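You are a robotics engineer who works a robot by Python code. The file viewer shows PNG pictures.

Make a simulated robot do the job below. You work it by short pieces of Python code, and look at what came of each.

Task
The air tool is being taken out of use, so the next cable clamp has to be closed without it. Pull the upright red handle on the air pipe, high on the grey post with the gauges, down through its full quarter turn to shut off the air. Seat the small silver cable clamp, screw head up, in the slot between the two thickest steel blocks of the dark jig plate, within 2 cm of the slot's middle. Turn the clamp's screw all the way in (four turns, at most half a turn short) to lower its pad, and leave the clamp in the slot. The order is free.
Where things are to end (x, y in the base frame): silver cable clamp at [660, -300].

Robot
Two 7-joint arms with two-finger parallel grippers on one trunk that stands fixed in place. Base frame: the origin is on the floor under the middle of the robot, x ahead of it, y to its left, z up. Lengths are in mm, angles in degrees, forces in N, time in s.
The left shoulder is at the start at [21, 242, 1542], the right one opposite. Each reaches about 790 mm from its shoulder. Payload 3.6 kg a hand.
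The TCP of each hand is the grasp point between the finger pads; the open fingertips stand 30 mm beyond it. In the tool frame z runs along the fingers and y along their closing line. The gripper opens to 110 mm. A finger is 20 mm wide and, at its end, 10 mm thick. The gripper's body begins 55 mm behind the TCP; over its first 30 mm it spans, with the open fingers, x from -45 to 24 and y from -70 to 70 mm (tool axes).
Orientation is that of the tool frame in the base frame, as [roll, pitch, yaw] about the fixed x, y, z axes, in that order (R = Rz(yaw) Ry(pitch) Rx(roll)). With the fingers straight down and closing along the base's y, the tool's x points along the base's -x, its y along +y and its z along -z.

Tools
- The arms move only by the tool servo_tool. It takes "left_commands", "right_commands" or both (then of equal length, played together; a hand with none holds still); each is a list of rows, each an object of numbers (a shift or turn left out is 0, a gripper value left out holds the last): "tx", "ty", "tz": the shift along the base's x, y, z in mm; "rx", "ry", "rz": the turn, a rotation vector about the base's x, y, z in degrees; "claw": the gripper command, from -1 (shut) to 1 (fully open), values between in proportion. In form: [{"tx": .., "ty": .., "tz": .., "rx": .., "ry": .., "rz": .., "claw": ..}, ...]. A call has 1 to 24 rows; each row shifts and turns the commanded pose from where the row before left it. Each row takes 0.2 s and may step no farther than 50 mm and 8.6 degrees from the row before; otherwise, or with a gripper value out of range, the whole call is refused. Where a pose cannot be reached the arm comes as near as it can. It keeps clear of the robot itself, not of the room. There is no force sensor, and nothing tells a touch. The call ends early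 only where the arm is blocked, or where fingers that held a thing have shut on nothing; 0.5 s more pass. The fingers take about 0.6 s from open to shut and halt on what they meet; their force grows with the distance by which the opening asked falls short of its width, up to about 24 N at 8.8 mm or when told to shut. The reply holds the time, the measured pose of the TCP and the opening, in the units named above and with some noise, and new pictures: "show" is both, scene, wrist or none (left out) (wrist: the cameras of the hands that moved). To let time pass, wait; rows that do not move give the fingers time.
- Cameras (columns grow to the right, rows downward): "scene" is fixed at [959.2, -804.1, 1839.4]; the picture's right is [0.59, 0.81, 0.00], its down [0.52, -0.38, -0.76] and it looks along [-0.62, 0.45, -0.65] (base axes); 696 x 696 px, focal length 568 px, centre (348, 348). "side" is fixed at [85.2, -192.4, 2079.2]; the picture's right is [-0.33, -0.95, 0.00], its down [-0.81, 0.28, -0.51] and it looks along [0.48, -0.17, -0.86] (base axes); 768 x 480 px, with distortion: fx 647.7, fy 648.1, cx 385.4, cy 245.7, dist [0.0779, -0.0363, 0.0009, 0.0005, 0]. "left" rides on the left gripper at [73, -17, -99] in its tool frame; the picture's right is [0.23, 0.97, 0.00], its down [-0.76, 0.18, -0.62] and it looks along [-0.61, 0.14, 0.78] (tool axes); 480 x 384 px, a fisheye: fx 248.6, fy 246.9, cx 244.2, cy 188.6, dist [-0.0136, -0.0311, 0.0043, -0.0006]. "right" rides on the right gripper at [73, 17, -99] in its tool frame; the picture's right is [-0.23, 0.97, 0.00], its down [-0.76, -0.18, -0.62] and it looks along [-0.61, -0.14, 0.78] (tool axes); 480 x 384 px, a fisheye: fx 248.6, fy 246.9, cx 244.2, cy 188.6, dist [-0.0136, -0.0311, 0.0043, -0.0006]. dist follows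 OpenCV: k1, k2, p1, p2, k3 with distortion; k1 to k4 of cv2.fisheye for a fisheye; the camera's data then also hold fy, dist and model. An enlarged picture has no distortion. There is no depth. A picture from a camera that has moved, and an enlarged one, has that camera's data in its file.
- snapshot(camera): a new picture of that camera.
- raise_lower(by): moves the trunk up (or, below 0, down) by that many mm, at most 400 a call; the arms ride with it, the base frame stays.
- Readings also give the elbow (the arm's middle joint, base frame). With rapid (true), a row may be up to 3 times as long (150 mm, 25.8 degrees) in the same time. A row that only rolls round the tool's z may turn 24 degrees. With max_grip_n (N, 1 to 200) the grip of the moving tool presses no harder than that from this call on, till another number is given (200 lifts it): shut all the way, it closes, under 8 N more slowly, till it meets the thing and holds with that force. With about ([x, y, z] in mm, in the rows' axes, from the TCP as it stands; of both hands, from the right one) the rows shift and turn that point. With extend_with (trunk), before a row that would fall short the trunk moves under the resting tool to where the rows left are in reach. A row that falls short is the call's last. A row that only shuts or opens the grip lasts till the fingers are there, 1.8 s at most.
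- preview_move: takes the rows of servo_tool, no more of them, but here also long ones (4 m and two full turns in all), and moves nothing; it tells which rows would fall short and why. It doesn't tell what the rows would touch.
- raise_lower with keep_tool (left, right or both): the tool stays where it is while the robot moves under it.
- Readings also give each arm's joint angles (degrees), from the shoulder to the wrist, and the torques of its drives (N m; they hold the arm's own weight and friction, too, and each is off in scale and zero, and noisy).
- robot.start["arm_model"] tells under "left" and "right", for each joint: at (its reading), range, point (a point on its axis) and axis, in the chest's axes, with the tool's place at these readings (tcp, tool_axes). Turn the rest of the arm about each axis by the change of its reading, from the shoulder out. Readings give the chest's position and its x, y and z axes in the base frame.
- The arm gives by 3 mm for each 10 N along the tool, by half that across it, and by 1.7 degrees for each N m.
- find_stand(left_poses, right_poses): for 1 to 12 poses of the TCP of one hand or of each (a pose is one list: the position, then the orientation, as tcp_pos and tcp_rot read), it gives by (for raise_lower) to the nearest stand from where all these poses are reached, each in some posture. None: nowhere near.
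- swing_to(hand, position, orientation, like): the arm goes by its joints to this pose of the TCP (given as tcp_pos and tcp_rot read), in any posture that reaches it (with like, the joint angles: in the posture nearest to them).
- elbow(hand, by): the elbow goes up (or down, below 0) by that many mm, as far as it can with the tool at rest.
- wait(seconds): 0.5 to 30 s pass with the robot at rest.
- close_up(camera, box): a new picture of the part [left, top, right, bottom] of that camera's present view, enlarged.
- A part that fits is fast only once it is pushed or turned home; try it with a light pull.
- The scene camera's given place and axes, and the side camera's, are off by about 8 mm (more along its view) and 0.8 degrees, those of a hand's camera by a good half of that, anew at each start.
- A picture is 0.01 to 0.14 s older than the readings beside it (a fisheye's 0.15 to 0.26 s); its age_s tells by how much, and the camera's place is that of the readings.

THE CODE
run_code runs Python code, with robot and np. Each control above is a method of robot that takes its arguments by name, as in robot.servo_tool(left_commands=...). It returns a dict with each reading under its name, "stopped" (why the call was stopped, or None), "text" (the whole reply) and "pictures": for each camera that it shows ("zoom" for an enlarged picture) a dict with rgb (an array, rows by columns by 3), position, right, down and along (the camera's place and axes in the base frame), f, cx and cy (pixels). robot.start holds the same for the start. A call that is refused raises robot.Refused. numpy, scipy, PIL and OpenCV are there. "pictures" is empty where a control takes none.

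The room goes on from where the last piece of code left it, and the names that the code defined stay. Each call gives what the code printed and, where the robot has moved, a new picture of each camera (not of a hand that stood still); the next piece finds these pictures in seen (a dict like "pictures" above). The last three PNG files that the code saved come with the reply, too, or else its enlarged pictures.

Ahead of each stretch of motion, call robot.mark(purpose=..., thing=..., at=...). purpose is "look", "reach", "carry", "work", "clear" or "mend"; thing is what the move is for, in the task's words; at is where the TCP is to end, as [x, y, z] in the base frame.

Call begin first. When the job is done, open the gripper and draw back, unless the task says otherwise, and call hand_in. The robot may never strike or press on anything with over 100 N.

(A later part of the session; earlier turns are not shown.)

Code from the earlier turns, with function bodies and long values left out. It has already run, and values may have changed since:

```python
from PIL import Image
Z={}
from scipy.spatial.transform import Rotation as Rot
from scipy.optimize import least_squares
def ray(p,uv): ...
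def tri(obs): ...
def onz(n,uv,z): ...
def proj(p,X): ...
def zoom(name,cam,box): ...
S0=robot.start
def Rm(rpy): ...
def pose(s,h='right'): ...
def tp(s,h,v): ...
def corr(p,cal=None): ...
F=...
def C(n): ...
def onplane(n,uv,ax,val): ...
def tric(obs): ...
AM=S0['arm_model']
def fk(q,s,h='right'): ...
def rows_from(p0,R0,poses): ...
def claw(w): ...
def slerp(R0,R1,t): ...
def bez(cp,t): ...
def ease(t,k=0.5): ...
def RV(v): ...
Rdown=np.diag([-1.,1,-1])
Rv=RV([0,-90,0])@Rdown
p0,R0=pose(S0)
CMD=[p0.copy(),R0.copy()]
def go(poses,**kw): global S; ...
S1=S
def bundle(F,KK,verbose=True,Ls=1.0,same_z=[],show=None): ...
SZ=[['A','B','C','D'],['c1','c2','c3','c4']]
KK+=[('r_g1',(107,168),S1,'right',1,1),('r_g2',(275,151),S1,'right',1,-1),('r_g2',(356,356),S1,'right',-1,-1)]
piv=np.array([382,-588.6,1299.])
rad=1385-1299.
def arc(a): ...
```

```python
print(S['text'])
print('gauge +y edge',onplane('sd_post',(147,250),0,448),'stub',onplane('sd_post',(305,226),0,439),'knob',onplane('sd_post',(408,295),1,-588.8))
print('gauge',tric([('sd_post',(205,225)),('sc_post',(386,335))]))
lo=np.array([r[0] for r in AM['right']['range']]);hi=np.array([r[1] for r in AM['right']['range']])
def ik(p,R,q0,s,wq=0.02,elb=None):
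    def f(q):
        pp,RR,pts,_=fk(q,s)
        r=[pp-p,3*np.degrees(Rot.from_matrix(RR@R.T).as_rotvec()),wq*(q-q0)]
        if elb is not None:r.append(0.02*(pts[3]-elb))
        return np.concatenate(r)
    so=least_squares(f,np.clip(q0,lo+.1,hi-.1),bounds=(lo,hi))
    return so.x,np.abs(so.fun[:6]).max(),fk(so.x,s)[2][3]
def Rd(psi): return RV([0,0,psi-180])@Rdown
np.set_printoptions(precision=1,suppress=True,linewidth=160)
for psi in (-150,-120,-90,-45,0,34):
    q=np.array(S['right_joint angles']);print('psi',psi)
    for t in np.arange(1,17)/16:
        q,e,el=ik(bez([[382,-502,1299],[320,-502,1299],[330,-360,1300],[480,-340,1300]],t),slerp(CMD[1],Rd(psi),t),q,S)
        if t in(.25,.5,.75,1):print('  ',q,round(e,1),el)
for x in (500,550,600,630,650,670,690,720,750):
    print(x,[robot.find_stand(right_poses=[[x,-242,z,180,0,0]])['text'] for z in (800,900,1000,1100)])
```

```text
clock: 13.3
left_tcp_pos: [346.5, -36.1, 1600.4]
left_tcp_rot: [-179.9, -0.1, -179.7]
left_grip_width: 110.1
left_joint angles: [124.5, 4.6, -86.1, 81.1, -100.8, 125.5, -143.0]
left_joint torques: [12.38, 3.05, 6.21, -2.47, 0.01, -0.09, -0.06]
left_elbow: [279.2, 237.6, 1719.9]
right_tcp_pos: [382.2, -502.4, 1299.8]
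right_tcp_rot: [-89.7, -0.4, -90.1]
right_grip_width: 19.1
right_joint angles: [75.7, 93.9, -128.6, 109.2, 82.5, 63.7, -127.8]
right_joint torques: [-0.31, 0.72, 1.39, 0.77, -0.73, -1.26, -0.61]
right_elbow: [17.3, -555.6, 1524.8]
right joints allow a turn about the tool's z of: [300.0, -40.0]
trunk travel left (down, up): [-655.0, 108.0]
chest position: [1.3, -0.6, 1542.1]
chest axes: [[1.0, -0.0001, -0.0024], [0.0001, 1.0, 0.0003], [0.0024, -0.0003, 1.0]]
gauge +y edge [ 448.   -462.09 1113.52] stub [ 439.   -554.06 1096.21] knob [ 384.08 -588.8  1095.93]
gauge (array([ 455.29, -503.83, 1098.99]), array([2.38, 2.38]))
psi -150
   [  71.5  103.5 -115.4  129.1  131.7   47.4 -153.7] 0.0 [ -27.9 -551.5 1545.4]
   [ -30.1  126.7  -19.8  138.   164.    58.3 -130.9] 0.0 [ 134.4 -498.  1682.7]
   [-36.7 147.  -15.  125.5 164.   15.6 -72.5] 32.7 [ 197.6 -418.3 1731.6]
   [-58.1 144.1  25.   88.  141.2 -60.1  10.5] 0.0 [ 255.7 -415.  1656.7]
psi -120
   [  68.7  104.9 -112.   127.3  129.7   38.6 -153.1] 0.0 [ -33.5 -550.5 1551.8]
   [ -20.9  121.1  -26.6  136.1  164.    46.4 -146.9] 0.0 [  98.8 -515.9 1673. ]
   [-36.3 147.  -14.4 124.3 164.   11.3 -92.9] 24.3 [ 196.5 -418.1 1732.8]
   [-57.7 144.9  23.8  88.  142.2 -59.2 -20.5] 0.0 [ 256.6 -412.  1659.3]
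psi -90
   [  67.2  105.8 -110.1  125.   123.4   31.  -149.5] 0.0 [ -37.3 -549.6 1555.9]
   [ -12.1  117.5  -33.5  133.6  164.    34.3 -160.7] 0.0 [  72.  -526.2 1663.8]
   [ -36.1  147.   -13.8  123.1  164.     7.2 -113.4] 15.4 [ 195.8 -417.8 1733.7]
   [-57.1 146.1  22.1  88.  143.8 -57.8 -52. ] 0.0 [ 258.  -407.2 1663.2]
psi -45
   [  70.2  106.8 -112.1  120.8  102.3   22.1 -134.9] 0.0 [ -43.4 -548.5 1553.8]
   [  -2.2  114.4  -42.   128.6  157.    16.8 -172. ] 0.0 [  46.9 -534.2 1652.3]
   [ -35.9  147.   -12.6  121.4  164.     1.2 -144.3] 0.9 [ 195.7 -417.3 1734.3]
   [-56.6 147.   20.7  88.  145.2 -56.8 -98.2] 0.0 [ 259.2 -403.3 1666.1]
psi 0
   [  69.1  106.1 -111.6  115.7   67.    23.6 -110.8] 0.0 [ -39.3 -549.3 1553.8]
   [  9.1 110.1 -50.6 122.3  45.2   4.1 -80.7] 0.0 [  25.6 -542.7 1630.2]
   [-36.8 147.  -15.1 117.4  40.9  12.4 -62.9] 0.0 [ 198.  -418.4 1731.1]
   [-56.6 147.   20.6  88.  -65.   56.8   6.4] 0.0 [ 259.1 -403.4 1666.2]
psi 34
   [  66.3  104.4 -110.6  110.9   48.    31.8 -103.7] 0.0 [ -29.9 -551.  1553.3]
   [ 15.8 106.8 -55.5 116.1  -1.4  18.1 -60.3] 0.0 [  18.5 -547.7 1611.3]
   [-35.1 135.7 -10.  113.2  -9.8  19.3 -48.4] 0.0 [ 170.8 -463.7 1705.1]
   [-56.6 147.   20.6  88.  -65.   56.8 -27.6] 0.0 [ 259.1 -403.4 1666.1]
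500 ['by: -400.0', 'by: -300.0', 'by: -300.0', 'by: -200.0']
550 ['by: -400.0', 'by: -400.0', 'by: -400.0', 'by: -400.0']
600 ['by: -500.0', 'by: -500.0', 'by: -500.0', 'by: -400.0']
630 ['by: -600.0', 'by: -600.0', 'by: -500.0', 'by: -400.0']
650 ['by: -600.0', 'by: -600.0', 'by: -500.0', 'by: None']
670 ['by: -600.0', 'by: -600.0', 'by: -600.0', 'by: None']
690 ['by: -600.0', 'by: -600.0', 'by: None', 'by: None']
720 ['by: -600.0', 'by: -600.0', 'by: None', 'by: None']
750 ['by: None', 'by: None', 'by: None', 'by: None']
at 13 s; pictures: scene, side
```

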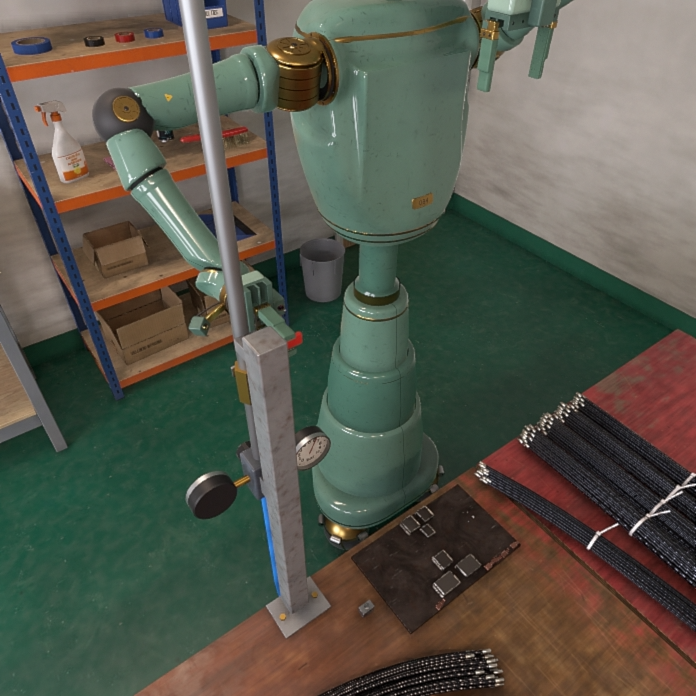

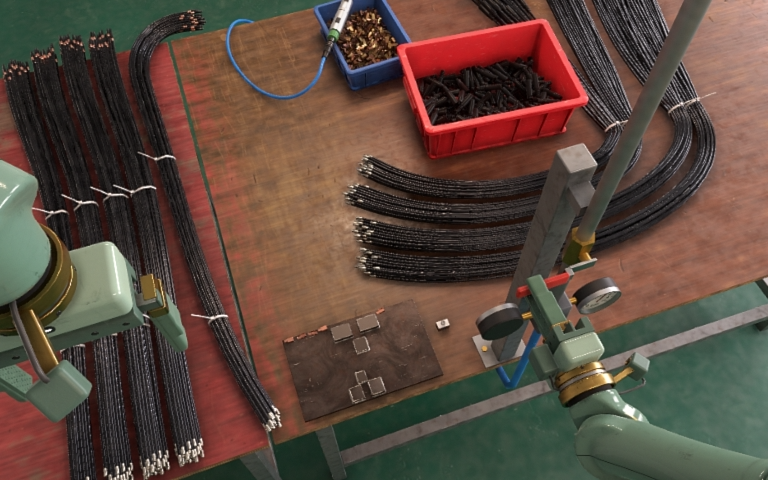

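```python
def dbox(X,lo_,hi_): return np.linalg.norm(np.maximum(0,np.maximum(np.array(lo_)-X,X-np.array(hi_))),axis=-1)
def dcylx(X,x0,x1,y,z,r):
    dr=np.maximum(0,np.hypot(X[...,1]-y,X[...,2]-z)-r);dx=np.maximum(0,np.maximum(x0-X[...,0],X[...,0]-x1));return np.hypot(dr,dx)
def obst(X):
    return {'post':dbox(X,[485,-610,757],[528,-567,1422]),'pipe':dbox(X,[420,-610,700],[490,-568,2300]),
     'handle':dbox(X,[397,-600,1288],[412,-477,1311]),'gauge':dcylx(X,424,457,-502,1097,41),'reg':dbox(X,[383,-614,1065],[470,-563,1130])}
HP=np.array([[x,y,z] for x in(-45,-10,24,30) for y in(-75,-40,0,40,75) for z in(-55,-85,-125)]+[[x,y,z] for x in(50,100) for y in(-8,42) for z in(-80,-135)],float)
def hand_clear(p,R,w=110):
    fp=np.array([[x,s*(w/2+d),z] for x in(-10,10) for s in(-1,1) for d in(0,12) for z in(30,10,-10,-30)])
    X=p+np.r_[HP,fp]@R.T
    o={k:v.min() for k,v in obst(X).items()}
    W=p+np.array([[0,0,z] for z in(-140,-165,-190)])@R.T
    for k,v in obst(W).items(): o[k]=min(o[k],v.min()-55)
    k=min(o,key=o.get);return k,round(o[k],1)
def arm_clear(q,s,r=45):
    _,_,pts,_=fk(q,s)
    X=np.r_[np.linspace(pts[1],pts[3],20),np.linspace(pts[3],pts[4],8),np.linspace(pts[4],pts[5],20)]
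    return {k:round(v.min()-r) for k,v in obst(X).items()}
pa,Ra=arc(-90.2)
pa=np.array([382,-502.5,1299.])
Rh=Rd(30)
poses=[(pa,Ra,claw(40)),(pa+[-4,0,0],Ra,claw(40)),(pa+[-22,2,0],Ra,claw(40))]
N=21
for t in np.arange(1,N+1)/N:
    poses.append((bez([pa+[-22,2,0],[290,-480,1299],[360,-290,1300],[480,-280,1300]],1-(1-t)**1.2),slerp(Ra,Rh,ease(t,.4)),claw(40)))
rows=rows_from(CMD[0],CMD[1],poses)
for (p,R,_),r in zip(poses,rows): print(p,hand_clear(p,R,40),round(np.linalg.norm([r['rx'],r['ry'],r['rz']]),1))
print(robot.preview_move(right_commands=rows)['text'])
```

```text
[ 382.  -502.5 1299. ] ('handle', np.float64(8.0)) 1.6
[ 378.  -502.5 1299. ] ('handle', np.float64(8.0)) 0.0
[ 360.  -500.5 1299. ] ('handle', np.float64(10.6)) 0.0
[ 349.4 -495.4 1299. ] ('handle', np.float64(18.3)) 4.3
[ 341.5 -487.5 1299. ] ('handle', np.float64(24.5)) 5.0
[ 336.1 -477.3 1299.1] ('handle', np.float64(28.7)) 5.6
[ 333.  -465.1 1299.1] ('handle', np.float64(33.9)) 6.2
[ 332.1 -451.5 1299.2] ('handle', np.float64(41.9)) 6.6
[ 333.3 -436.8 1299.3] ('handle', np.float64(50.0)) 7.0
[ 336.3 -421.3 1299.3] ('handle', np.float64(59.8)) 7.3
[ 341.  -405.5 1299.4] ('handle', np.float64(69.5)) 7.6
[ 347.2 -389.7 1299.5] ('handle', np.float64(63.7)) 7.8
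[ 354.9 -374.1 1299.6] ('handle', np.float64(59.1)) 7.9
[ 363.7 -359.1 1299.6] ('handle', np.float64(50.7)) 7.9
[ 373.7 -345.  1299.7] ('handle', np.float64(44.7)) 7.9
[ 384.5 -331.9 1299.8] ('handle', np.float64(52.3)) 7.8
[ 396.1 -320.  1299.8] ('handle', np.float64(68.2)) 7.6
[ 408.3 -309.5 1299.9] ('handle', np.float64(79.2)) 7.3
[ 421.  -300.6 1299.9] ('handle', np.float64(84.7)) 7.0
[ 433.8 -293.3 1299.9] ('handle', np.float64(91.7)) 6.6
[ 446.6 -287.6 1300. ] ('handle', np.float64(100.5)) 6.2
[ 459.1 -283.6 1300. ] ('handle', np.float64(111.9)) 5.6
[ 470.8 -281.1 1300. ] ('handle', np.float64(124.3)) 5.0
[ 480. -280. 1300.] ('handle', np.float64(135.5)) 4.3
every row is in reach
at 13 s; pictures: scene, side
```

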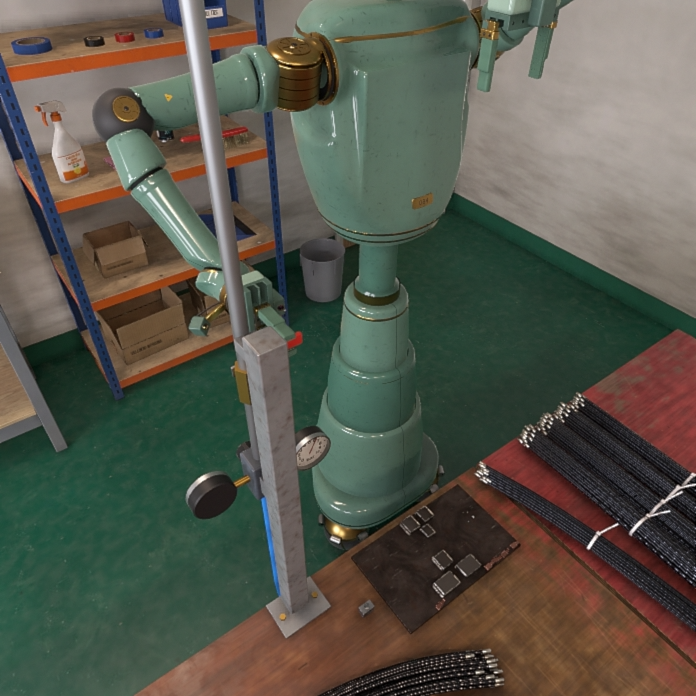

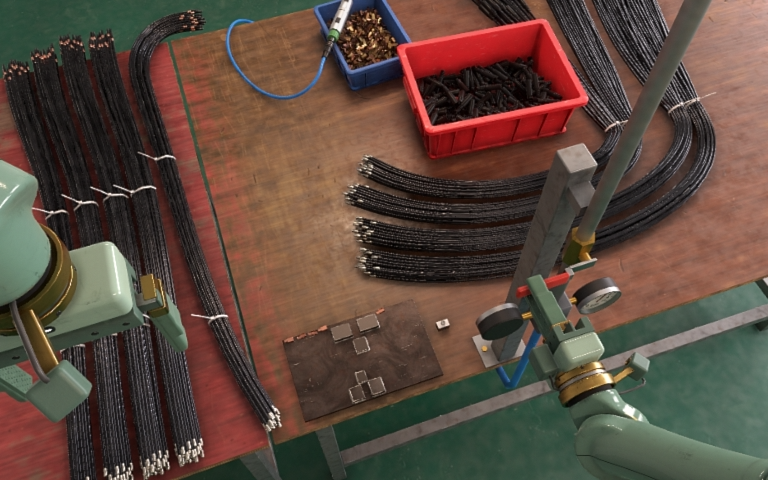

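```python
poses[0]=(pa,Ra,None);poses[1]=(pa,Ra,claw(40));poses[2]=(pa+[-18,1,0],Ra,claw(40))
def rows_from(p0,R0,poses):
    rows=[]
    for item in poses:
        p,R=item[0],item[1]
        d=np.array(p,float)-p0;rv=np.degrees(Rot.from_matrix(R@R0.T).as_rotvec())
        r={k:float(v) for k,v in zip(['tx','ty','tz','rx','ry','rz'],np.r_[d,rv]) if abs(v)>1e-6}
        if len(item)>2 and item[2] is not None:r['claw']=float(item[2])
        rows.append(r or {'tx':0.});p0=np.array(p,float);R0=R
    return rows
robot.mark(purpose='clear',thing='red handle on the air pipe',at=[480,-280,1300])
np.set_printoptions(precision=2,suppress=True,linewidth=160)
go(poses)
print(arm_clear(S['right_joint angles'],S))
zoom('sd_v6','side',[500,235,620,310]);
```

```text
stopped None t 19.1 pos [ 479.8 -280.5 1300.7] err [-0.2 -0.5  0.7] [ 0.22  0.01 -0.2 ] w 40.5
 q [-61.3, 146.6, 33.6, 90.9, -78.0, 62.7, -11.1] tau [12.58, 1.34, 4.75, -3.26, 0.02, 0.03, 0.06] elbow [269.5, -397.6, 1648.1]
{'post': 236, 'pipe': 162, 'handle': 228, 'gauge': 367, 'reg': 414}
at 19 s; pictures: scene, right, side, sd_v6.png
```

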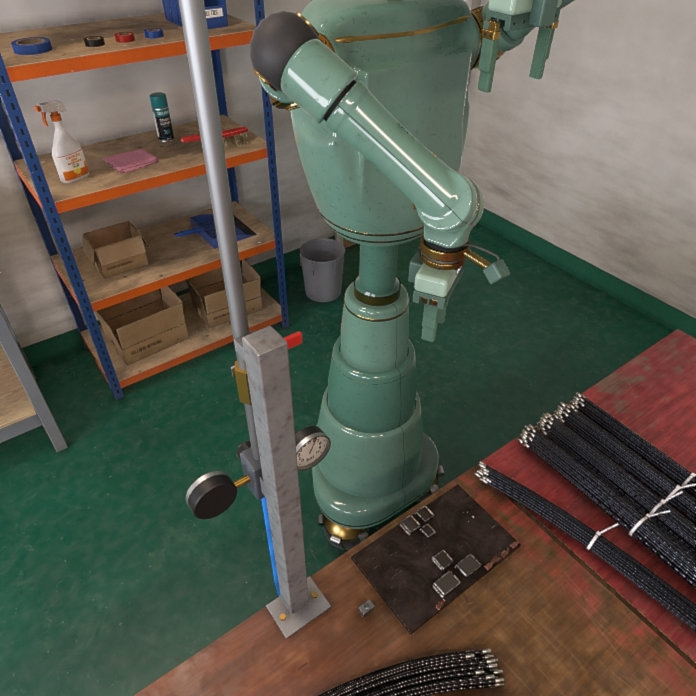

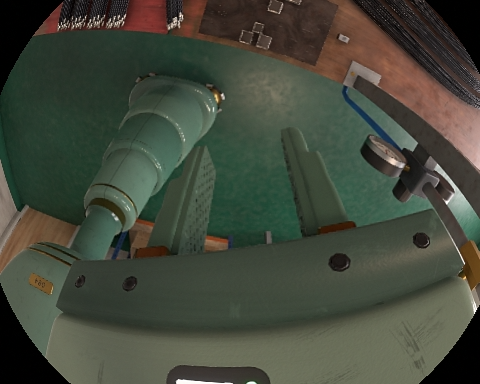

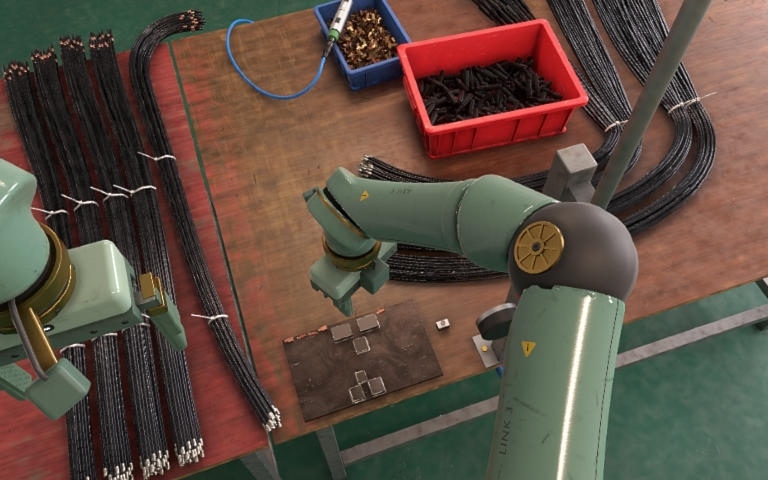

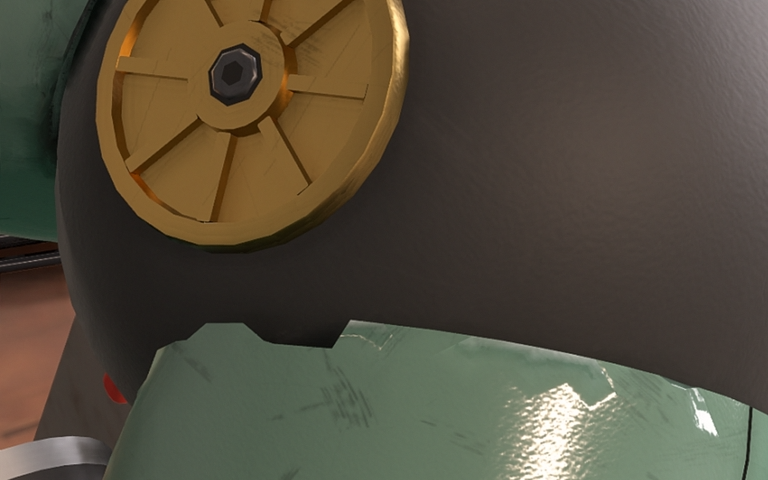

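```python
robot.mark(purpose='reach',thing='silver cable clamp',at=[596,-488,805])
def rep():
    p,R=pose(S)
    print('stopped',S['stopped'],'t',S['clock'],'pos',p,'rot',S['right_tcp_rot'],'q',S['right_joint angles'],'elbow',S['right_elbow'])
    print(' chest',S['chest position'],S['chest axes'],S['trunk travel left (down, up)'],'left',S['left_tcp_pos'])
    print(' ',arm_clear(S['right_joint angles'],S))
S=robot.raise_lower(by=-400);rep()
```

```text
stopped None t 24.4 pos [ 480.8 -280.6  901.3] rot [-179.8, 0.3, 29.8] q [-38.9, 146.5, 22.1, 108.9, -75.6, 51.7, -0.6] elbow [309.1, -406.5, 1288.0]
 chest [68.9, -0.4, 1141.5] [[0.9816, 0.0, -0.191], [0.0, 1.0, 0.0001], [0.191, -0.0001, 0.9816]] [-256.0, 507.0] left [347.3, -35.1, 1201.4]
  {'post': 175, 'pipe': 149, 'handle': 61, 'gauge': 97, 'reg': 170}
at 24 s; pictures: scene, right, left, side
```

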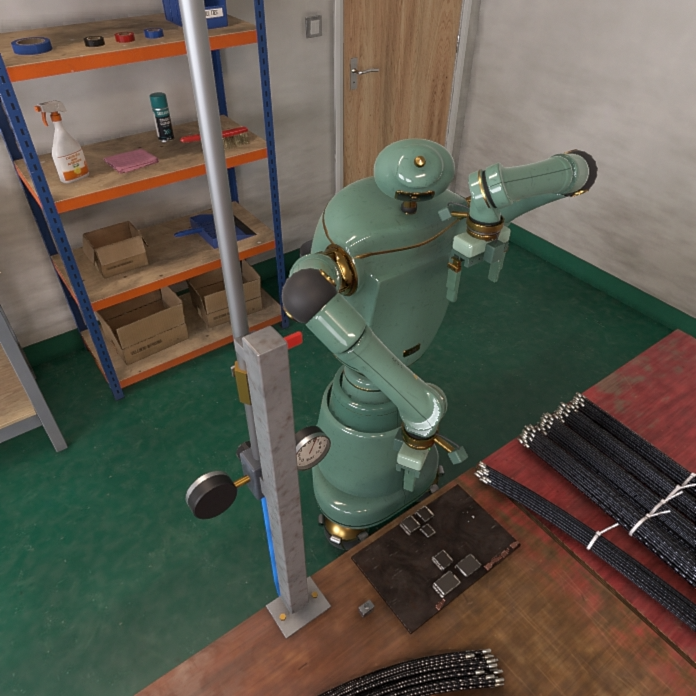

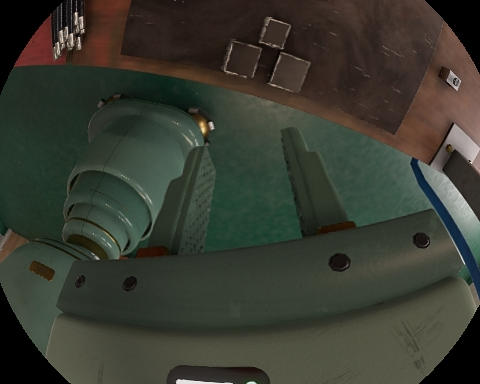

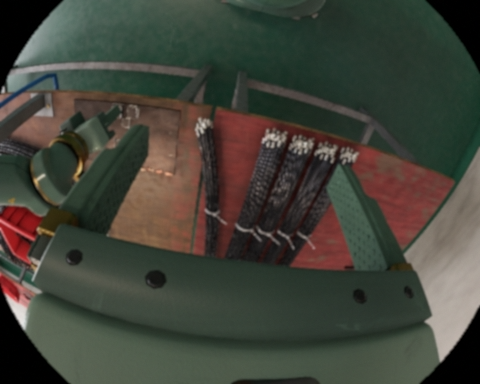

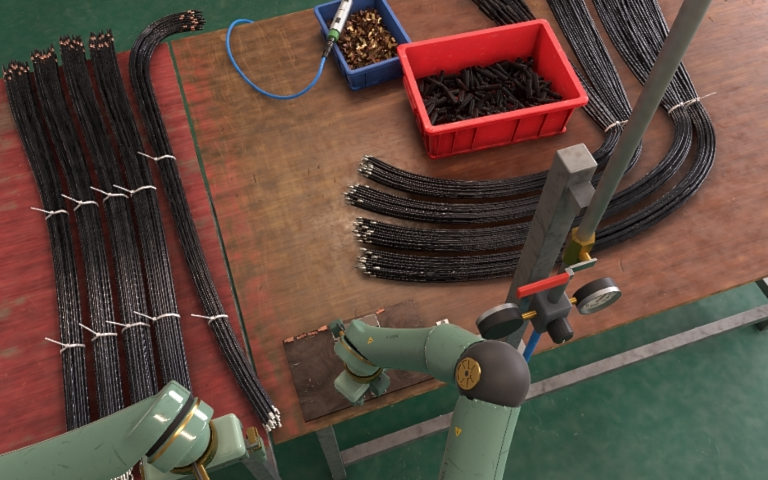

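```python
S2=S
def chest(pitch,z):
    a=np.radians(pitch);return {'chest position':[1+355*np.sin(a),0,z],'chest axes':[[np.cos(a),0,-np.sin(a)],[0,1,0],[np.sin(a),0,np.cos(a)]]}
def swivel(p,R,s,ang,q0):
    _,_,pts,_=fk(q0,s);sh=pts[1];w=np.array(p)-190*R[:,2];u=(w-sh)/np.linalg.norm(w-sh)
    h=np.cross(u,[0,0,1.]);h/=np.linalg.norm(h);v=np.cross(h,u)
    def f(q):
        pp,RR,pts,_=fk(q,s);e=pts[3]-sh
        return np.r_[pp-p,3*np.degrees(Rot.from_matrix(RR@R.T).as_rotvec()),np.degrees(np.arctan2(e@v,e@h))-ang]
    so=least_squares(f,q0);q=so.x
    return q,np.abs(so.fun).max()<.1 and np.all(q>lo) and np.all(q<hi),fk(q,s)[2][3]
np.set_printoptions(precision=0,suppress=True,linewidth=160)
for s in (chest(20,942),chest(22.5,890)):
  for nm,p,psi in (('pick',[596,-488,806],30),('slot',[651,-303,813],120)):
    print(s['chest position'],nm);q=np.array(S['right_joint angles'])
    for ang in (45,60,75,90,30,15,0,-15,-30):
        if ang==30:q=np.array(S['right_joint angles'])
        q,ok,el=swivel(np.array(p,float),Rd(psi),s,ang,q);print('  ',ang,ok,q,el,arm_clear(q,s,42))
np.set_printoptions(precision=2,suppress=True,linewidth=160)
zoom('r_b2','right',[210,5,320,115]);zoom('r_c2','right',[425,55,475,105]);zoom('r_a2','right',[370,105,425,160]);
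```

```text
[np.float64(122.4171508806124), 0, 942] pick
   45 True [-25. 134.  18.  71. -72.  84. -56.] [ 319. -459. 1074.] {'post': 39, 'pipe': 41, 'handle': 181, 'gauge': -38, 'reg': 38}
   60 True [-23. 142.   4.  71. -55.  76. -60.] [ 331. -431. 1098.] {'post': 46, 'pipe': 53, 'handle': 161, 'gauge': -38, 'reg': 52}
   75 False [-23. 151.  -8.  72. -37.  71. -68.] [ 347. -398. 1113.] {'post': 54, 'pipe': 67, 'handle': 153, 'gauge': -21, 'reg': 69}
   90 False [-25. 159. -20.  72. -19.  70. -78.] [ 365. -363. 1118.] {'post': 60, 'pipe': 79, 'handle': 161, 'gauge': 3, 'reg': 86}
   30 True [-31. 126.  35.  71. -89.  93. -54.] [ 310. -482. 1043.] {'post': 29, 'pipe': 25, 'handle': 208, 'gauge': -19, 'reg': 26}
   15 True [ -42.  121.   57.   71. -107.  104.  -55.] [ 307. -498. 1006.] {'post': 22, 'pipe': 14, 'handle': 238, 'gauge': 7, 'reg': 33}
   0 True [ -58.  118.   83.   71. -125.  117.  -60.] [ 308. -504.  967.] {'post': 19, 'pipe': 9, 'handle': 266, 'gauge': 31, 'reg': 55}
   -15 False [ -76.  119.  111.   72. -146.  132.  -69.] [ 315. -502.  929.] {'post': 19, 'pipe': 10, 'handle': 287, 'gauge': 51, 'reg': 73}
   -30 False [ -90.  123.  135.   72. -172.  149.  -85.] [ 326. -491.  892.] {'post': 24, 'pipe': 18, 'handle': 299, 'gauge': 68, 'reg': 89}
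[np.float64(122.4171508806124), 0, 942] slot
   45 False [ -34.  151.   35.   73.  -72.   84. -124.] [ 383. -380. 1079.] {'post': 157, 'pipe': 149, 'handle': 189, 'gauge': 45, 'reg': 141}
   60 False [ -30.  158.   21.   73.  -55.   77. -129.] [ 383. -348. 1103.] {'post': 182, 'pipe': 180, 'handle': 184, 'gauge': 73, 'reg': 173}
   75 False [ -28.  166.    8.   73.  -37.   72. -136.] [ 386. -311. 1118.] {'post': 211, 'pipe': 212, 'handle': 196, 'gauge': 106, 'reg': 207}
   90 False [ -28.  175.   -5.   73.  -19.   70. -146.] [ 390. -271. 1124.] {'post': 235, 'pipe': 240, 'handle': 221, 'gauge': 138, 'reg': 238}
   30 True [ -41.  144.   51.   73.  -89.   94. -122.] [ 384. -405. 1047.] {'post': 136, 'pipe': 125, 'handle': 210, 'gauge': 32, 'reg': 117}
   15 True [ -51.  140.   69.   73. -107.  105. -124.] [ 387. -421. 1011.] {'post': 122, 'pipe': 109, 'handle': 241, 'gauge': 40, 'reg': 110}
   0 True [ -62.  138.   89.   73. -125.  118. -129.] [ 391. -426.  971.] {'post': 117, 'pipe': 102, 'handle': 276, 'gauge': 65, 'reg': 124}
   -15 False [ -73.  140.  109.   73. -146.  133. -138.] [ 397. -422.  932.] {'post': 119, 'pipe': 106, 'handle': 311, 'gauge': 96, 'reg': 152}
   -30 False [ -83.  144.  127.   73. -173.  151. -154.] [ 404. -407.  895.] {'post': 131, 'pipe': 120, 'handle': 340, 'gauge': 128, 'reg': 183}
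[np.float64(136.85261848960687), 0, 890] pick
   45 True [-14. 136.  14.  73. -72.  90. -59.] [ 313. -455. 1049.] {'post': 40, 'pipe': 43, 'handle': 200, 'gauge': -23, 'reg': 43}
   60 True [-13. 144.   1.  73. -55.  83. -64.] [ 324. -424. 1073.] {'post': 48, 'pipe': 55, 'handle': 182, 'gauge': -26, 'reg': 57}
   75 False [-14. 153. -11.  73. -38.  78. -71.] [ 339. -390. 1088.] {'post': 55, 'pipe': 68, 'handle': 175, 'gauge': -11, 'reg': 73}
   90 False [-16. 161. -22.  73. -21.  76. -81.] [ 358. -355. 1093.] {'post': 60, 'pipe': 80, 'handle': 181, 'gauge': 9, 'reg': 89}
   30 True [-19. 128.  30.  73. -89.  99. -57.] [ 307. -480. 1018.] {'post': 30, 'pipe': 28, 'handle': 225, 'gauge': -4, 'reg': 35}
   15 True [ -29.  121.   50.   73. -107.  111.  -59.] [ 307. -497.  981.] {'post': 22, 'pipe': 15, 'handle': 253, 'gauge': 21, 'reg': 46}
   0 True [ -44.  117.   77.   73. -126.  124.  -64.] [ 312. -506.  942.] {'post': 18, 'pipe': 8, 'handle': 278, 'gauge': 42, 'reg': 64}
   -15 True [ -63.  117.  106.   73. -148.  140.  -75.] [ 322. -506.  904.] {'post': 17, 'pipe': 7, 'handle': 295, 'gauge': 61, 'reg': 80}
   -30 False [ -79.  121.  131.   73. -181.  165.  -97.] [ 337. -496.  867.] {'post': 21, 'pipe': 14, 'handle': 302, 'gauge': 77, 'reg': 95}
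[np.float64(136.85261848960687), 0, 890] slot
   45 False [ -25.  150.   34.   74.  -72.   90. -127.] [ 377. -381. 1054.] {'post': 157, 'pipe': 149, 'handle': 211, 'gauge': 51, 'reg': 140}
   60 False [ -21.  158.   20.   74.  -55.   83. -131.] [ 375. -348. 1079.] {'post': 183, 'pipe': 180, 'handle': 205, 'gauge': 75, 'reg': 173}
   75 False [ -18.  167.    7.   74.  -38.   78. -139.] [ 376. -310. 1094.] {'post': 213, 'pipe': 213, 'handle': 215, 'gauge': 107, 'reg': 208}
   90 False [ -18.  175.   -5.   74.  -22.   77. -149.] [ 380. -269. 1099.] {'post': 235, 'pipe': 241, 'handle': 239, 'gauge': 139, 'reg': 238}
   30 True [ -32.  144.   50.   74.  -89.  100. -125.] [ 382. -407. 1023.] {'post': 135, 'pipe': 124, 'handle': 233, 'gauge': 43, 'reg': 120}
   15 True [ -41.  140.   68.   74. -106.  112. -126.] [ 388. -423.  986.] {'post': 120, 'pipe': 106, 'handle': 262, 'gauge': 55, 'reg': 119}
   0 True [ -53.  138.   88.   74. -125.  125. -132.] [ 397. -430.  946.] {'post': 113, 'pipe': 98, 'handle': 295, 'gauge': 79, 'reg': 136}
   -15 True [ -64.  139.  108.   74. -148.  142. -143.] [ 407. -426.  907.] {'post': 114, 'pipe': 101, 'handle': 327, 'gauge': 110, 'reg': 164}
   -30 False [ -74.  143.  126.   74. -185.  169. -168.] [ 418. -411.  870.] {'post': 125, 'pipe': 115, 'handle': 351, 'gauge': 142, 'reg': 193}
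at 24 s; pictures: r_b2.png, r_c2.png, r_a2.png
```

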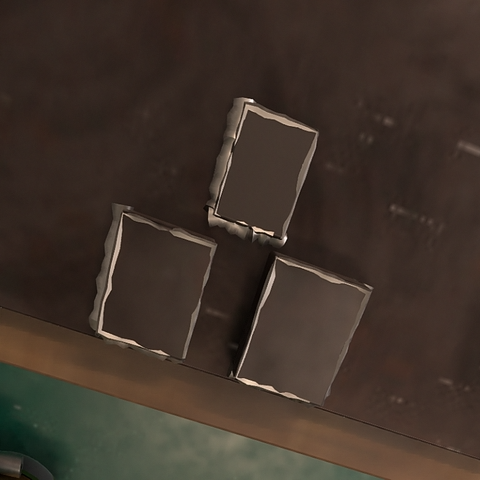

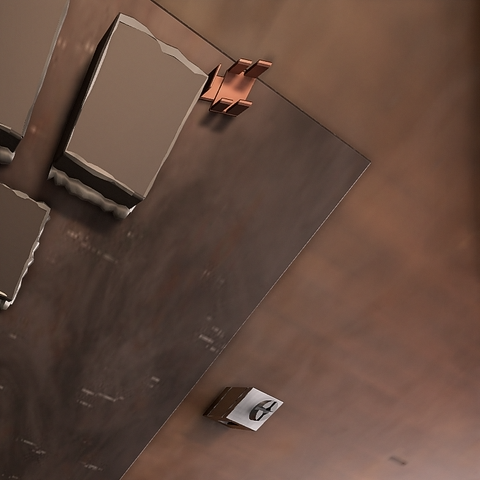

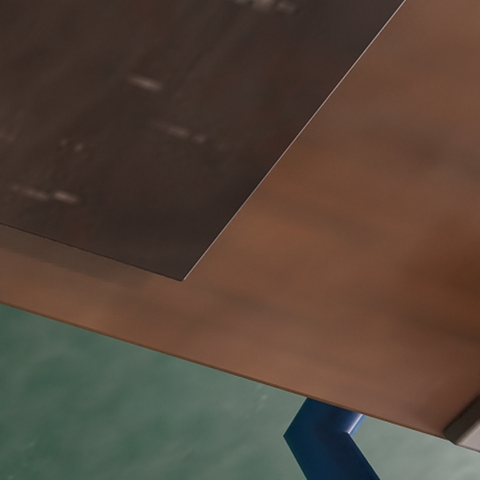

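```python
def jac(q,s):
    p,R,pts,ax=fk(q,s)
    return p,R,np.r_[np.cross(ax,p-pts).T/1000,ax.T]
def track(q,s,poses,sub=6,Wt=np.ones(7)):
    q=np.array(q,float);out=[];p0,R0,_=jac(q,s)
    for it in poses:
        for t in np.arange(1,sub+1)/sub:
            pt=p0+(np.array(it[0])-p0)*t;Rt=slerp(R0,it[1],t)
            for k in range(4):
                p,R,J=jac(q,s);e=np.r_[(pt-p)/1000,Rot.from_matrix(Rt@R.T).as_rotvec()]
                w=Wt.copy()
                for _ in range(3):
                    Jw=J*w;dq=w*(Jw.T@np.linalg.solve(Jw@Jw.T+1e-6*np.eye(6),e));qn=q+np.degrees(dq)
                    bad=(qn>hi)|(qn<lo)
                    if not bad.any():break
                    w[bad]=0
                q=np.clip(qn,lo,hi)
        p0,R0=np.array(it[0],float),it[1];out.append(q.copy())
    return out
np.set_printoptions(precision=0,suppress=True,linewidth=160)
ps=[(bez([p0,[340,-440,1480],[320,-588,1385],[345,-588,1385]],ease(t)),slerp(R0,Rv,ease(t))) for t in np.arange(1,15)/14]
print(track(S0['right_joint angles'],S0,ps)[-1],S1['right_joint angles'])
print(track(S1['right_joint angles'],S0,[([382,-588.6,1385],Rv)])[-1],[140.7, 130.5, -137.0, 103.5, -45.5, 17.3, 96.9])
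o=track([140.4, 130.5, -137.2, 104.4, -46.3, 16.2, 95.9],S0,[arc(-a) for a in (6,10,15,21,27,33,39,45,51,57,63,69,75,80,84)])
print(np.array(o[::2]),[76.8, 95.5, -127.8, 110.3, 82.8, 61.3, -121.0])
print(track([76.8, 95.5, -127.8, 110.3, 82.8, 61.3, -121.0],S0,[arc(-90.3)])[-1],[75.7, 93.9, -128.6, 109.2, 82.5, 63.7, -127.8])
o=track([75.7, 93.9, -128.6, 109.2, 82.5, 63.7, -127.8],S0,poses);print(np.array(o[1::2]),[-61.3, 146.6, 33.6, 90.9, -78.0, 62.7, -11.1])
np.set_printoptions(precision=2,suppress=True,linewidth=160)
import cv2
def overlay(n,cam,box):
    zoom(n,cam,box);im=Z[n]['rgb'].copy();p=C(n);_,_,pts,_=fk(S['right_joint angles'],S)
    for X in np.r_[np.linspace(pts[4],pts[5],4),pts[3:4]]:
        uv=proj(p,X);r=40*p['f']/((X-p['position'])@p['along'])
        cv2.circle(im,tuple(int(v) for v in uv),int(r),(255,255,0),1);cv2.circle(im,tuple(int(v) for v in uv),2,(255,0,0),-1)
    Image.fromarray(im).save(n+'.png')
overlay('sd_arm','side',[310,280,570,442]);overlay('sc_arm','scene',[260,260,480,480])
```

```text
[ 140.  139. -131.  107.  -60.   25.  105.] [135.3, 135.6, -131.0, 107.2, -47.2, 21.2, 96.4]
[ 141.  131. -137.  104.  -47.   17.   98.] [140.7, 130.5, -137.0, 103.5, -45.5, 17.3, 96.9]
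[[ 140.  131. -138.  105.  -48.   15.   94.]
 [ 140.  132. -139.  108.  -52.   13.   89.]
 [ 141.  133. -140.  111.  -57.   11.   82.]
 [ 142.  135. -143.  113.  -63.    9.   74.]
 [ 143.  138. -145.  113.  -69.    9.   65.]
 [ 146.  142. -147.  113.  -74.   12.   53.]
 [ 149.  147. -147.  112.  -78.   16.   38.]
 [ 148.  147. -147.  111.  -70.   16.   21.]] [76.8, 95.5, -127.8, 110.3, 82.8, 61.3, -121.0]
[  76.   94. -129.  109.   83.   63. -127.] [75.7, 93.9, -128.6, 109.2, 82.5, 63.7, -127.8]
[[  76.   94. -128.  109.   83.   63. -127.]
 [  74.  100. -129.  113.   77.   60. -127.]
 [  72.  104. -125.  116.   71.   50. -125.]
 [  70.  106. -119.  119.   66.   36. -122.]
 [  67.  106. -110.  122.   60.   20. -115.]
 [  46.  103.  -85.  125.   43.    7.  -95.]
 [ -11.  109.  -28.  125.   31.    2.  -78.]
 [ -33.  128.   -9.  123.   33.    4.  -75.]
 [ -41.  146.   -3.  117.   12.   11.  -52.]
 [ -46.  146.   10.  109.  -48.   26.   -5.]
 [ -53.  147.   22.   99.  -65.   45.   -5.]
 [ -61.  147.   33.   91.  -77.   62.  -11.]] [-61.3, 146.6, 33.6, 90.9, -78.0, 62.7, -11.1]
at 24 s; pictures: sd_arm.png, sc_arm.png
```

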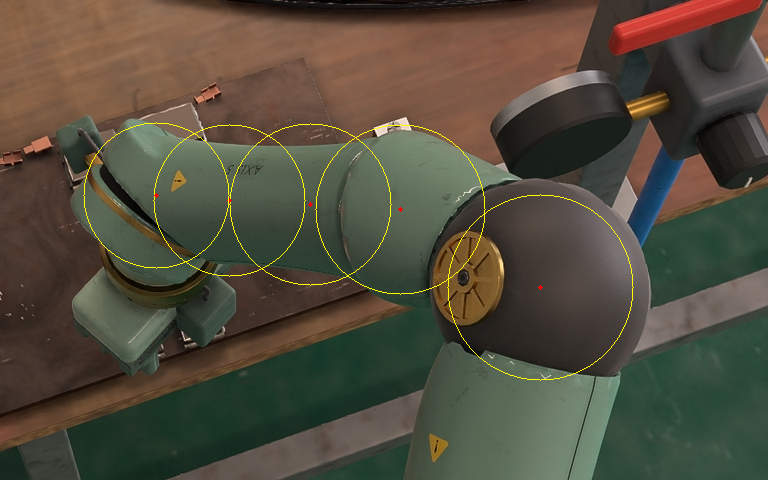

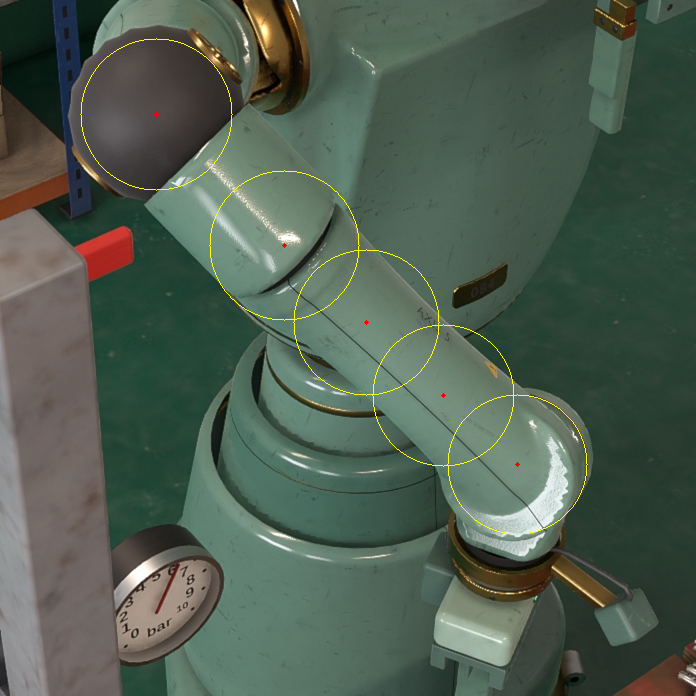

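```python
def obst(X):
    return {'post':dbox(X,[485,-610,757],[528,-567,1422]),'pipe':np.minimum(dbox(X,[420,-610,1065],[490,-570,2300]),dbox(X,[430,-597,700],[450,-580,1065])),
     'handle':dbox(X,[397,-600,1288],[412,-477,1311]),'gauge':dcylx(X,424,457,-502,1097,41),'reg':dbox(X,[383,-614,1065],[470,-563,1130])}
def arm_clear(q,s,r=None):
    _,_,pts,_=fk(q,s)
    X=np.r_[np.linspace(pts[1],pts[3],20),np.linspace(pts[3],pts[4],8),np.linspace(pts[4],pts[5],20)]
    r=np.r_[np.full(20,49.),np.linspace(49,43,8),np.interp(np.linspace(0,1,20),[0,.33,.66,1],[43,35,33,45])]
    return {k:round((v-r).min()) for k,v in obst(X).items()}
def lower_sim(q,p,R,a,b,n=10):
    for t in np.arange(1,n+1)/n:
        s=chest(a[0]+(b[0]-a[0])*t,a[1]+(b[1]-a[1])*t);q=track(q,s,[(p,R)],sub=2)[-1]
    return q,s
np.set_printoptions(precision=0,suppress=True,linewidth=160)
ph,Rh2=pose(S)
for tgt in ((19,942),(21,892)):
    q,s=lower_sim(S['right_joint angles'],ph,Rh,(11,1141.5),tgt);print(tgt,q,fk(q,s)[2][3],arm_clear(q,s))
    for ang in (None,30,15,5,-5):
        qq=q if ang is None else swivel(ph,Rh,s,ang,q)[0]
        ps=[(bez([ph,[540,-300,850],[596,-400,835],[596,-488,835]],t),slerp(Rh,Rd(45),t)) for t in np.arange(1,11)/10]+[([596,-488,805],Rd(45))]
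        o=track(qq,s,ps,sub=3);cl=[arm_clear(x,s) for x in o]
        print('  ',ang,qq,fk(qq,s)[2][3],arm_clear(qq,s)['gauge'],'->',o[-1],fk(o[-1],s)[2][3],{k:min(c[k] for c in cl) for k in cl[0]})
np.set_printoptions(precision=2,suppress=True,linewidth=160)
F['A']+=[('r_a2',(183,280))];F['D']+=[('r_c2',(371,162))]
F['bR2']+=[('r_c2',(120,12))];F['bR3']+=[('r_c2',(208,75))];F['bR4']+=[('r_c2',(143,199))];F['bR1']+=[('r_c2',(65,152))]
F['c3']+=[('r_c2',(253,387))];F['c4']+=[('r_c2',(283,402))];F['c1']+=[('r_c2',(256,431))];F['c2']+=[('r_c2',(226,418))]
P=bundle(F,KK,Ls=.5,same_z=SZ)
```

```text
(19, 942) [  1. 143.  24. 113. -68.  83. -19.] [ 240. -421. 1170.] {'post': 197, 'pipe': 164, 'handle': 130, 'gauge': 85, 'reg': 144}
   None [  1. 143.  24. 113. -68.  83. -19.] [ 240. -421. 1170.] 85 -> [-28. 135.  19.  70. -72.  84. -71.] [ 319. -456. 1071.] {'post': 47, 'pipe': 46, 'handle': 130, 'gauge': -40, 'reg': 39}
   30 [ -7. 133.  38. 113. -82.  95. -16.] [ 255. -458. 1128.] 56 -> [-31. 129.  30.  70. -84.  90. -70.] [ 312. -473. 1051.] {'post': 41, 'pipe': 37, 'handle': 143, 'gauge': -40, 'reg': 29}
   15 [-21. 125.  58. 113. -97. 110. -16.] [ 275. -484. 1076.] 32 -> [-39. 124.  47.  70. -99.  99. -70.] [ 308. -488. 1022.] {'post': 33, 'pipe': 31, 'handle': 170, 'gauge': -23, 'reg': 22}
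   5 [ -35.  121.   75.  113. -108.  121.  -18.] [ 291. -493. 1040.] 24 -> [ -47.  121.   63.   70. -111.  107.  -72.] [ 307. -496.  997.] {'post': 29, 'pipe': 29, 'handle': 194, 'gauge': -5, 'reg': 26}
   -5 [ -51.  121.   95.  113. -121.  135.  -23.] [ 307. -495. 1003.] 23 -> [ -59.  119.   82.   70. -124.  116.  -75.] [ 308. -501.  970.] {'post': 27, 'pipe': 26, 'handle': 220, 'gauge': 14, 'reg': 39}
(21, 892) [  9. 144.  25. 109. -66.  92. -26.] [ 228. -416. 1133.] {'post': 206, 'pipe': 171, 'handle': 154, 'gauge': 88, 'reg': 149}
   None [  9. 144.  25. 109. -66.  92. -26.] [ 228. -416. 1133.] 88 -> [-18. 135.  17.  70. -73.  91. -74.] [ 313. -455. 1044.] {'post': 47, 'pipe': 51, 'handle': 154, 'gauge': -32, 'reg': 43}
   30 [  1. 134.  38. 109. -80. 103. -22.] [ 247. -452. 1095.] 61 -> [-22. 130.  28.  70. -85.  97. -73.] [ 308. -472. 1023.] {'post': 41, 'pipe': 44, 'handle': 165, 'gauge': -24, 'reg': 35}
   15 [-13. 126.  58. 109. -95. 117. -21.] [ 273. -477. 1048.] 39 -> [ -29.  124.   45.   70. -100.  107.  -74.] [ 307. -488.  993.] {'post': 34, 'pipe': 35, 'handle': 189, 'gauge': -7, 'reg': 33}
   5 [ -25.  123.   74.  109. -107.  129.  -23.] [ 292. -487. 1015.] 30 -> [ -37.  121.   60.   70. -112.  115.  -76.] [ 308. -497.  969.] {'post': 30, 'pipe': 29, 'handle': 210, 'gauge': 10, 'reg': 40}
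   -5 [ -40.  122.   93.  109. -120.  142.  -29.] [ 313. -489.  981.] 30 -> [ -47.  119.   78.   70. -126.  124.  -80.] [ 311. -501.  944.] {'post': 27, 'pipe': 25, 'handle': 232, 'gauge': 25, 'reg': 53}
{'scene': array([  0.77,   0.18, -11.46,  -1.02,   0.04,  -0.47]), 'side': array([-0.28, -0.35,  4.04,  0.15, -0.4 ,  0.42]), 'right': array([ 0.08, -1.67,  9.6 ,  0.14, -0.45,  0.03]), 'left': array([-1.05,  0.16,  6.25, -0.11, -0.01,  0.02])} LWG [31.12  9.73  0.44] [0.28 0.12 0.12] cost 93.8 241
  big LWG [ 2.24 -0.55  0.87]
  big ('A', 'r_jig') [-0.81  2.16]
  big ('r_f1', (124, 199)) [ 2.17 -3.52]
  big ('r_f1', (119, 388)) [ 2.   -2.89]
  big ('r_f2', (277, 206)) [ 0.76 -3.82]
  big ('r_f2', (372, 378)) [ 1.21 -3.02]
  big ('r_g1', (107, 168)) [-1.19  4.18]
  big ('r_g2', (275, 151)) [-0.41  3.85]
  big ('r_g2', (356, 356)) [-0.28  3.83]
A [ 499.31 -450.9   766.63] [0.39 0.46 0.8 ]
B [ 498.58 -150.24  766.67] [0.52 0.53 0.81]
C [ 683.22 -150.03  766.72] [0.57 0.56 0.81]
D [ 683.63 -450.72  766.7 ] [0.49 0.48 0.8 ]
c1 [ 593.54 -502.85  775.98] [0.43 0.4  0.76]
c2 [ 593.54 -477.41  775.95] [0.42 0.39 0.76]
c3 [ 608.93 -477.36  775.99] [0.42 0.39 0.76]
c4 [ 608.91 -502.77  775.95] [0.43 0.4  0.76]
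screw [ 601.16 -490.09  782.77] [0.44 0.4  0.9 ]
bR1 [ 642.44 -315.06  779.29] [0.39 0.35 0.9 ]
bR2 [ 671.11 -314.69  779.7 ] [0.42 0.35 0.84]
bR3 [ 671.32 -356.49  779.18] [0.43 0.36 0.82]
bR4 [ 642.56 -357.05  778.71] [0.4  0.36 0.86]
bL1 [ 640.32 -295.96  778.99] [0.44 0.41 0.96]
bL2 [ 670.22 -295.94  779.09] [0.45 0.42 0.96]
bL3 [ 670.31 -255.72  779.96] [0.45 0.43 0.97]
bL4 [ 640.5  -255.63  778.87] [0.44 0.42 0.97]
s1 [ 630.6  -320.06  773.98] [0.44 0.41 0.96]
s2 [ 630.26 -292.78  774.19] [0.44 0.41 0.97]
s3 [ 600.29 -292.57  773.76] [0.43 0.41 0.97]
s4 [ 600.36 -319.91  773.9 ] [0.43 0.41 0.96]
hex1 [ 425.83 -580.58 1329.64] [1.07 1.53 2.58]
hex2 [ 425.93 -597.73 1329.33] [0.34 0.28 0.38]
hex3 [ 440.23 -572.23 1329.68] [0.37 0.31 0.37]
hex4 [ 425.51 -580.27 1270.73] [1.45 1.9  3.75]
pl [ 410.06 -580.35 1290.25] [0.4  0.29 0.32]
ob [ 401.18 -581.6  1327.52] [0.37 0.3  0.34]
ob2 [ 400.68 -596.83 1327.37] [0.39 0.25 0.28]
at 24 s; pictures: none, as the robot has not moved
```

```python
np.set_printoptions(precision=3,suppress=True,linewidth=160)
for n,s in (('r_f1',S0),('r_jig',S0),('r_g1',S1),('r_v1',S1),('r_c2',S2),('r_a2',S2)):
    p,R=pose(s);z=Z[n];d=z['position']-p
    print(n,R.T@d,d-R@[73,17,-99],R.T@z['right'],R.T@z['along'])
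p,R=pose(S0,'left');print(R.T@(Z['l_jig']['position']-p))
p,R=pose(S2,'left');z=robot.snapshot(camera='left');print(R.T@(z['pictures']['left']['position']-p)); print(z.keys(),z['text'])
np.set_printoptions(precision=2,suppress=True,linewidth=160)
```

```text
r_f1 [ 71.428  15.948 -98.872] [ 1.571 -1.055 -0.13 ] [-0.226  0.974  0.002] [-0.607 -0.143  0.782]
r_jig [ 71.428  15.948 -98.872] [ 1.571 -1.055 -0.13 ] [-0.226  0.974  0.002] [-0.607 -0.143  0.782]
r_g1 [ 73.392  17.016 -96.897] [ 2.104  0.017 -0.389] [-0.226  0.974  0.001] [-0.607 -0.142  0.782]
r_v1 [ 73.392  17.016 -96.897] [ 2.104  0.017 -0.389] [-0.226  0.974  0.001] [-0.607 -0.142  0.782]
r_c2 [ 73.145  17.526 -98.546] [ 0.384 -0.384 -0.456] [-0.228  0.974  0.   ] [-0.607 -0.142  0.782]
r_a2 [ 73.145  17.526 -98.546] [ 0.384 -0.384 -0.456] [-0.228  0.974  0.   ] [-0.607 -0.142  0.782]
[ 75.337 -16.882 -99.808]
[ 75.166 -17.78  -98.838]
dict_keys(['stopped', 'text', 'taken', 'pictures']) taken
at 24 s; pictures: none, as the robot has not moved
```

```python
MOUNT={'right':np.array([73,17,-99.]),'left':np.array([73,-17,-99.])}
ST={}
for n in Z:
    if Z[n]['cam'] in('right','left'): Z[n].setdefault('pos0',Z[n]['position'].copy())
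for n in ['r_valve','r_jig','r_piv','r_f1','r_f2','l_jig']: ST[n]=S0
for n in ['r_v1','r_g1','r_g2']: ST[n]=S1
for n in ['r_b2','r_c2','r_a2']: ST[n]=S2
print('H1 readings')
for n,s in ST.items(): h=Z[n]['cam'];Z[n]['position']=tp(s,h,MOUNT[h])
P=bundle(F,KK,Ls=2,same_z=SZ,show=['A','C','c1','c3','screw','bR1','bL2'])
print('H2 camera')
for n,s in ST.items(): Z[n]['position']=Z[n]['pos0']
def camstate(s,names):
    s=dict(s)
    for n in names:
        h=Z[n]['cam'];s[h+'_tcp_pos']=Z[n]['pos0']-pose(s,h)[1]@MOUNT[h]
    return s
S0c=camstate(S0,['r_f1','l_jig']);S1c=camstate(S1,['r_g1'])
KKc=[(n,uv,S0c if s is S0 else S1c,h,a,b) for n,uv,s,h,a,b in KK]
P=bundle(F,KKc,Ls=2,same_z=SZ,show=['A','C','c1','c3','screw','bR1','bL2'])
for s,n in ((S0,'r_f1'),(S1,'r_g1'),(S2,'r_c2')):
    print(fk(s['right_joint angles'],s)[0],s['right_tcp_pos'],camstate(s,[n])['right_tcp_pos'])
```

```text
H1 readings
{'scene': array([ -0.44,   0.49, -11.69,  -0.97,   0.1 ,  -0.42]), 'side': array([-0.35, -0.67,  3.16,  0.12, -0.37,  0.5 ]), 'right': array([ 0.06, -1.18,  9.19,  0.06, -0.54,  0.05]), 'left': array([-0.73, -0.01,  4.59, -0.03, -0.03,  0.1 ])} LWG [30.48  9.7   0.68] [0.33 0.12 0.12] cost 28.7 241
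A [ 498.26 -450.81  766.98] [0.4  0.46 0.82]
C [ 682.84 -150.14  767.07] [0.57 0.56 0.83]
c1 [ 592.64 -502.87  776.2 ] [0.44 0.4  0.77]
c3 [ 608.06 -477.39  776.21] [0.43 0.39 0.77]
screw [ 600.29 -490.1   782.94] [0.45 0.4  0.91]
bR1 [ 641.83 -315.02  779.51] [0.4  0.36 0.92]
bL2 [ 669.62 -296.01  779.38] [0.46 0.42 0.99]
H2 camera
{'scene': array([  4.06,   3.28, -12.33,  -0.83,  -0.16,  -0.68]), 'side': array([ 1.06, -0.05,  2.7 ,  0.17, -0.53,  0.17]), 'right': array([-0.75, -1.16,  9.11,  0.11, -0.23, -0.12]), 'left': array([-0.84,  0.15,  5.76, -0.07,  0.1 , -0.15])} LWG [30.71  9.77  0.82] [0.33 0.12 0.12] cost 43.9 241
  big ('A', 'r_jig') [-1.08  2.14]
A [ 499.83 -450.14  768.33] [0.4  0.46 0.81]
C [ 681.84 -148.59  768.43] [0.57 0.56 0.83]
c1 [ 594.11 -501.68  777.58] [0.44 0.4  0.77]
c3 [ 609.35 -476.13  777.59] [0.43 0.39 0.77]
screw [ 601.65 -488.9   784.34] [0.45 0.4  0.91]
bR1 [ 641.93 -313.82  781.02] [0.4  0.35 0.92]
bL2 [ 669.59 -294.53  780.77] [0.46 0.42 0.98]
[ 395.78 -409.95 1525.15] [395.4, -409.8, 1524.2] [ 396.97 -410.85 1524.07]
[ 343.69 -588.75 1386.5 ] [343.9, -589.0, 1385.2] [ 346.   -588.98 1384.81]
[ 478.88 -279.77  901.52] [480.8, -280.6, 901.3] [ 481.18 -280.98  900.84]
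at 24 s; pictures: none, as the robot has not moved
```

```python
for n,s in ST.items(): h=Z[n]['cam'];Z[n]['position']=tp(s,h,MOUNT[h])
P=bundle(F,KK,Ls=.5,same_z=SZ,verbose=False)
def zoom(name,cam,box):
    r=robot.close_up(camera=cam,box=[int(round(v)) for v in box])
    p=r['pictures']['zoom'];p['cam']=cam
    if cam in MOUNT: p['pos0']=p['position'].copy();p['position']=tp(S,cam,MOUNT[cam]);ST[name]=S
    Z[name]=p
    Image.fromarray(p['rgb']).save(name+'.png')
    return p
robot.mark(purpose='reach',thing='silver cable clamp',at=[600,-490,808])
S=robot.raise_lower(by=-250,keep_tool='right');rep()
```

```text
{'scene': array([ -0.47,   0.51, -11.77,  -0.96,   0.1 ,  -0.42]), 'side': array([-0.42, -0.66,  3.1 ,  0.12, -0.37,  0.52]), 'right': array([ 0.07, -1.09,  9.15,  0.07, -0.55,  0.06]), 'left': array([-0.73,  0.  ,  4.55, -0.04, -0.03,  0.11])} LWG [30.34  9.7   0.67] [0.28 0.12 0.12] cost 29.0 241
stopped None t 27.2 pos [ 480.5 -280.3  901.6] rot [179.8, 0.0, 29.7] q [0.7, 140.7, 21.4, 121.0, -71.1, 73.0, -9.9] elbow [261.9, -431.0, 1213.2]
 chest [132.3, -0.1, 995.5] [[0.9307, 0.0, -0.3657], [0.0, 1.0, 0.0002], [0.3657, -0.0002, 0.9307]] [-108.0, 655.0] left [363.2, -34.5, 1044.4]
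  {'post': 181, 'pipe': 149, 'handle': 98, 'gauge': 82, 'reg': 138}
at 27 s; pictures: scene, left, side
```

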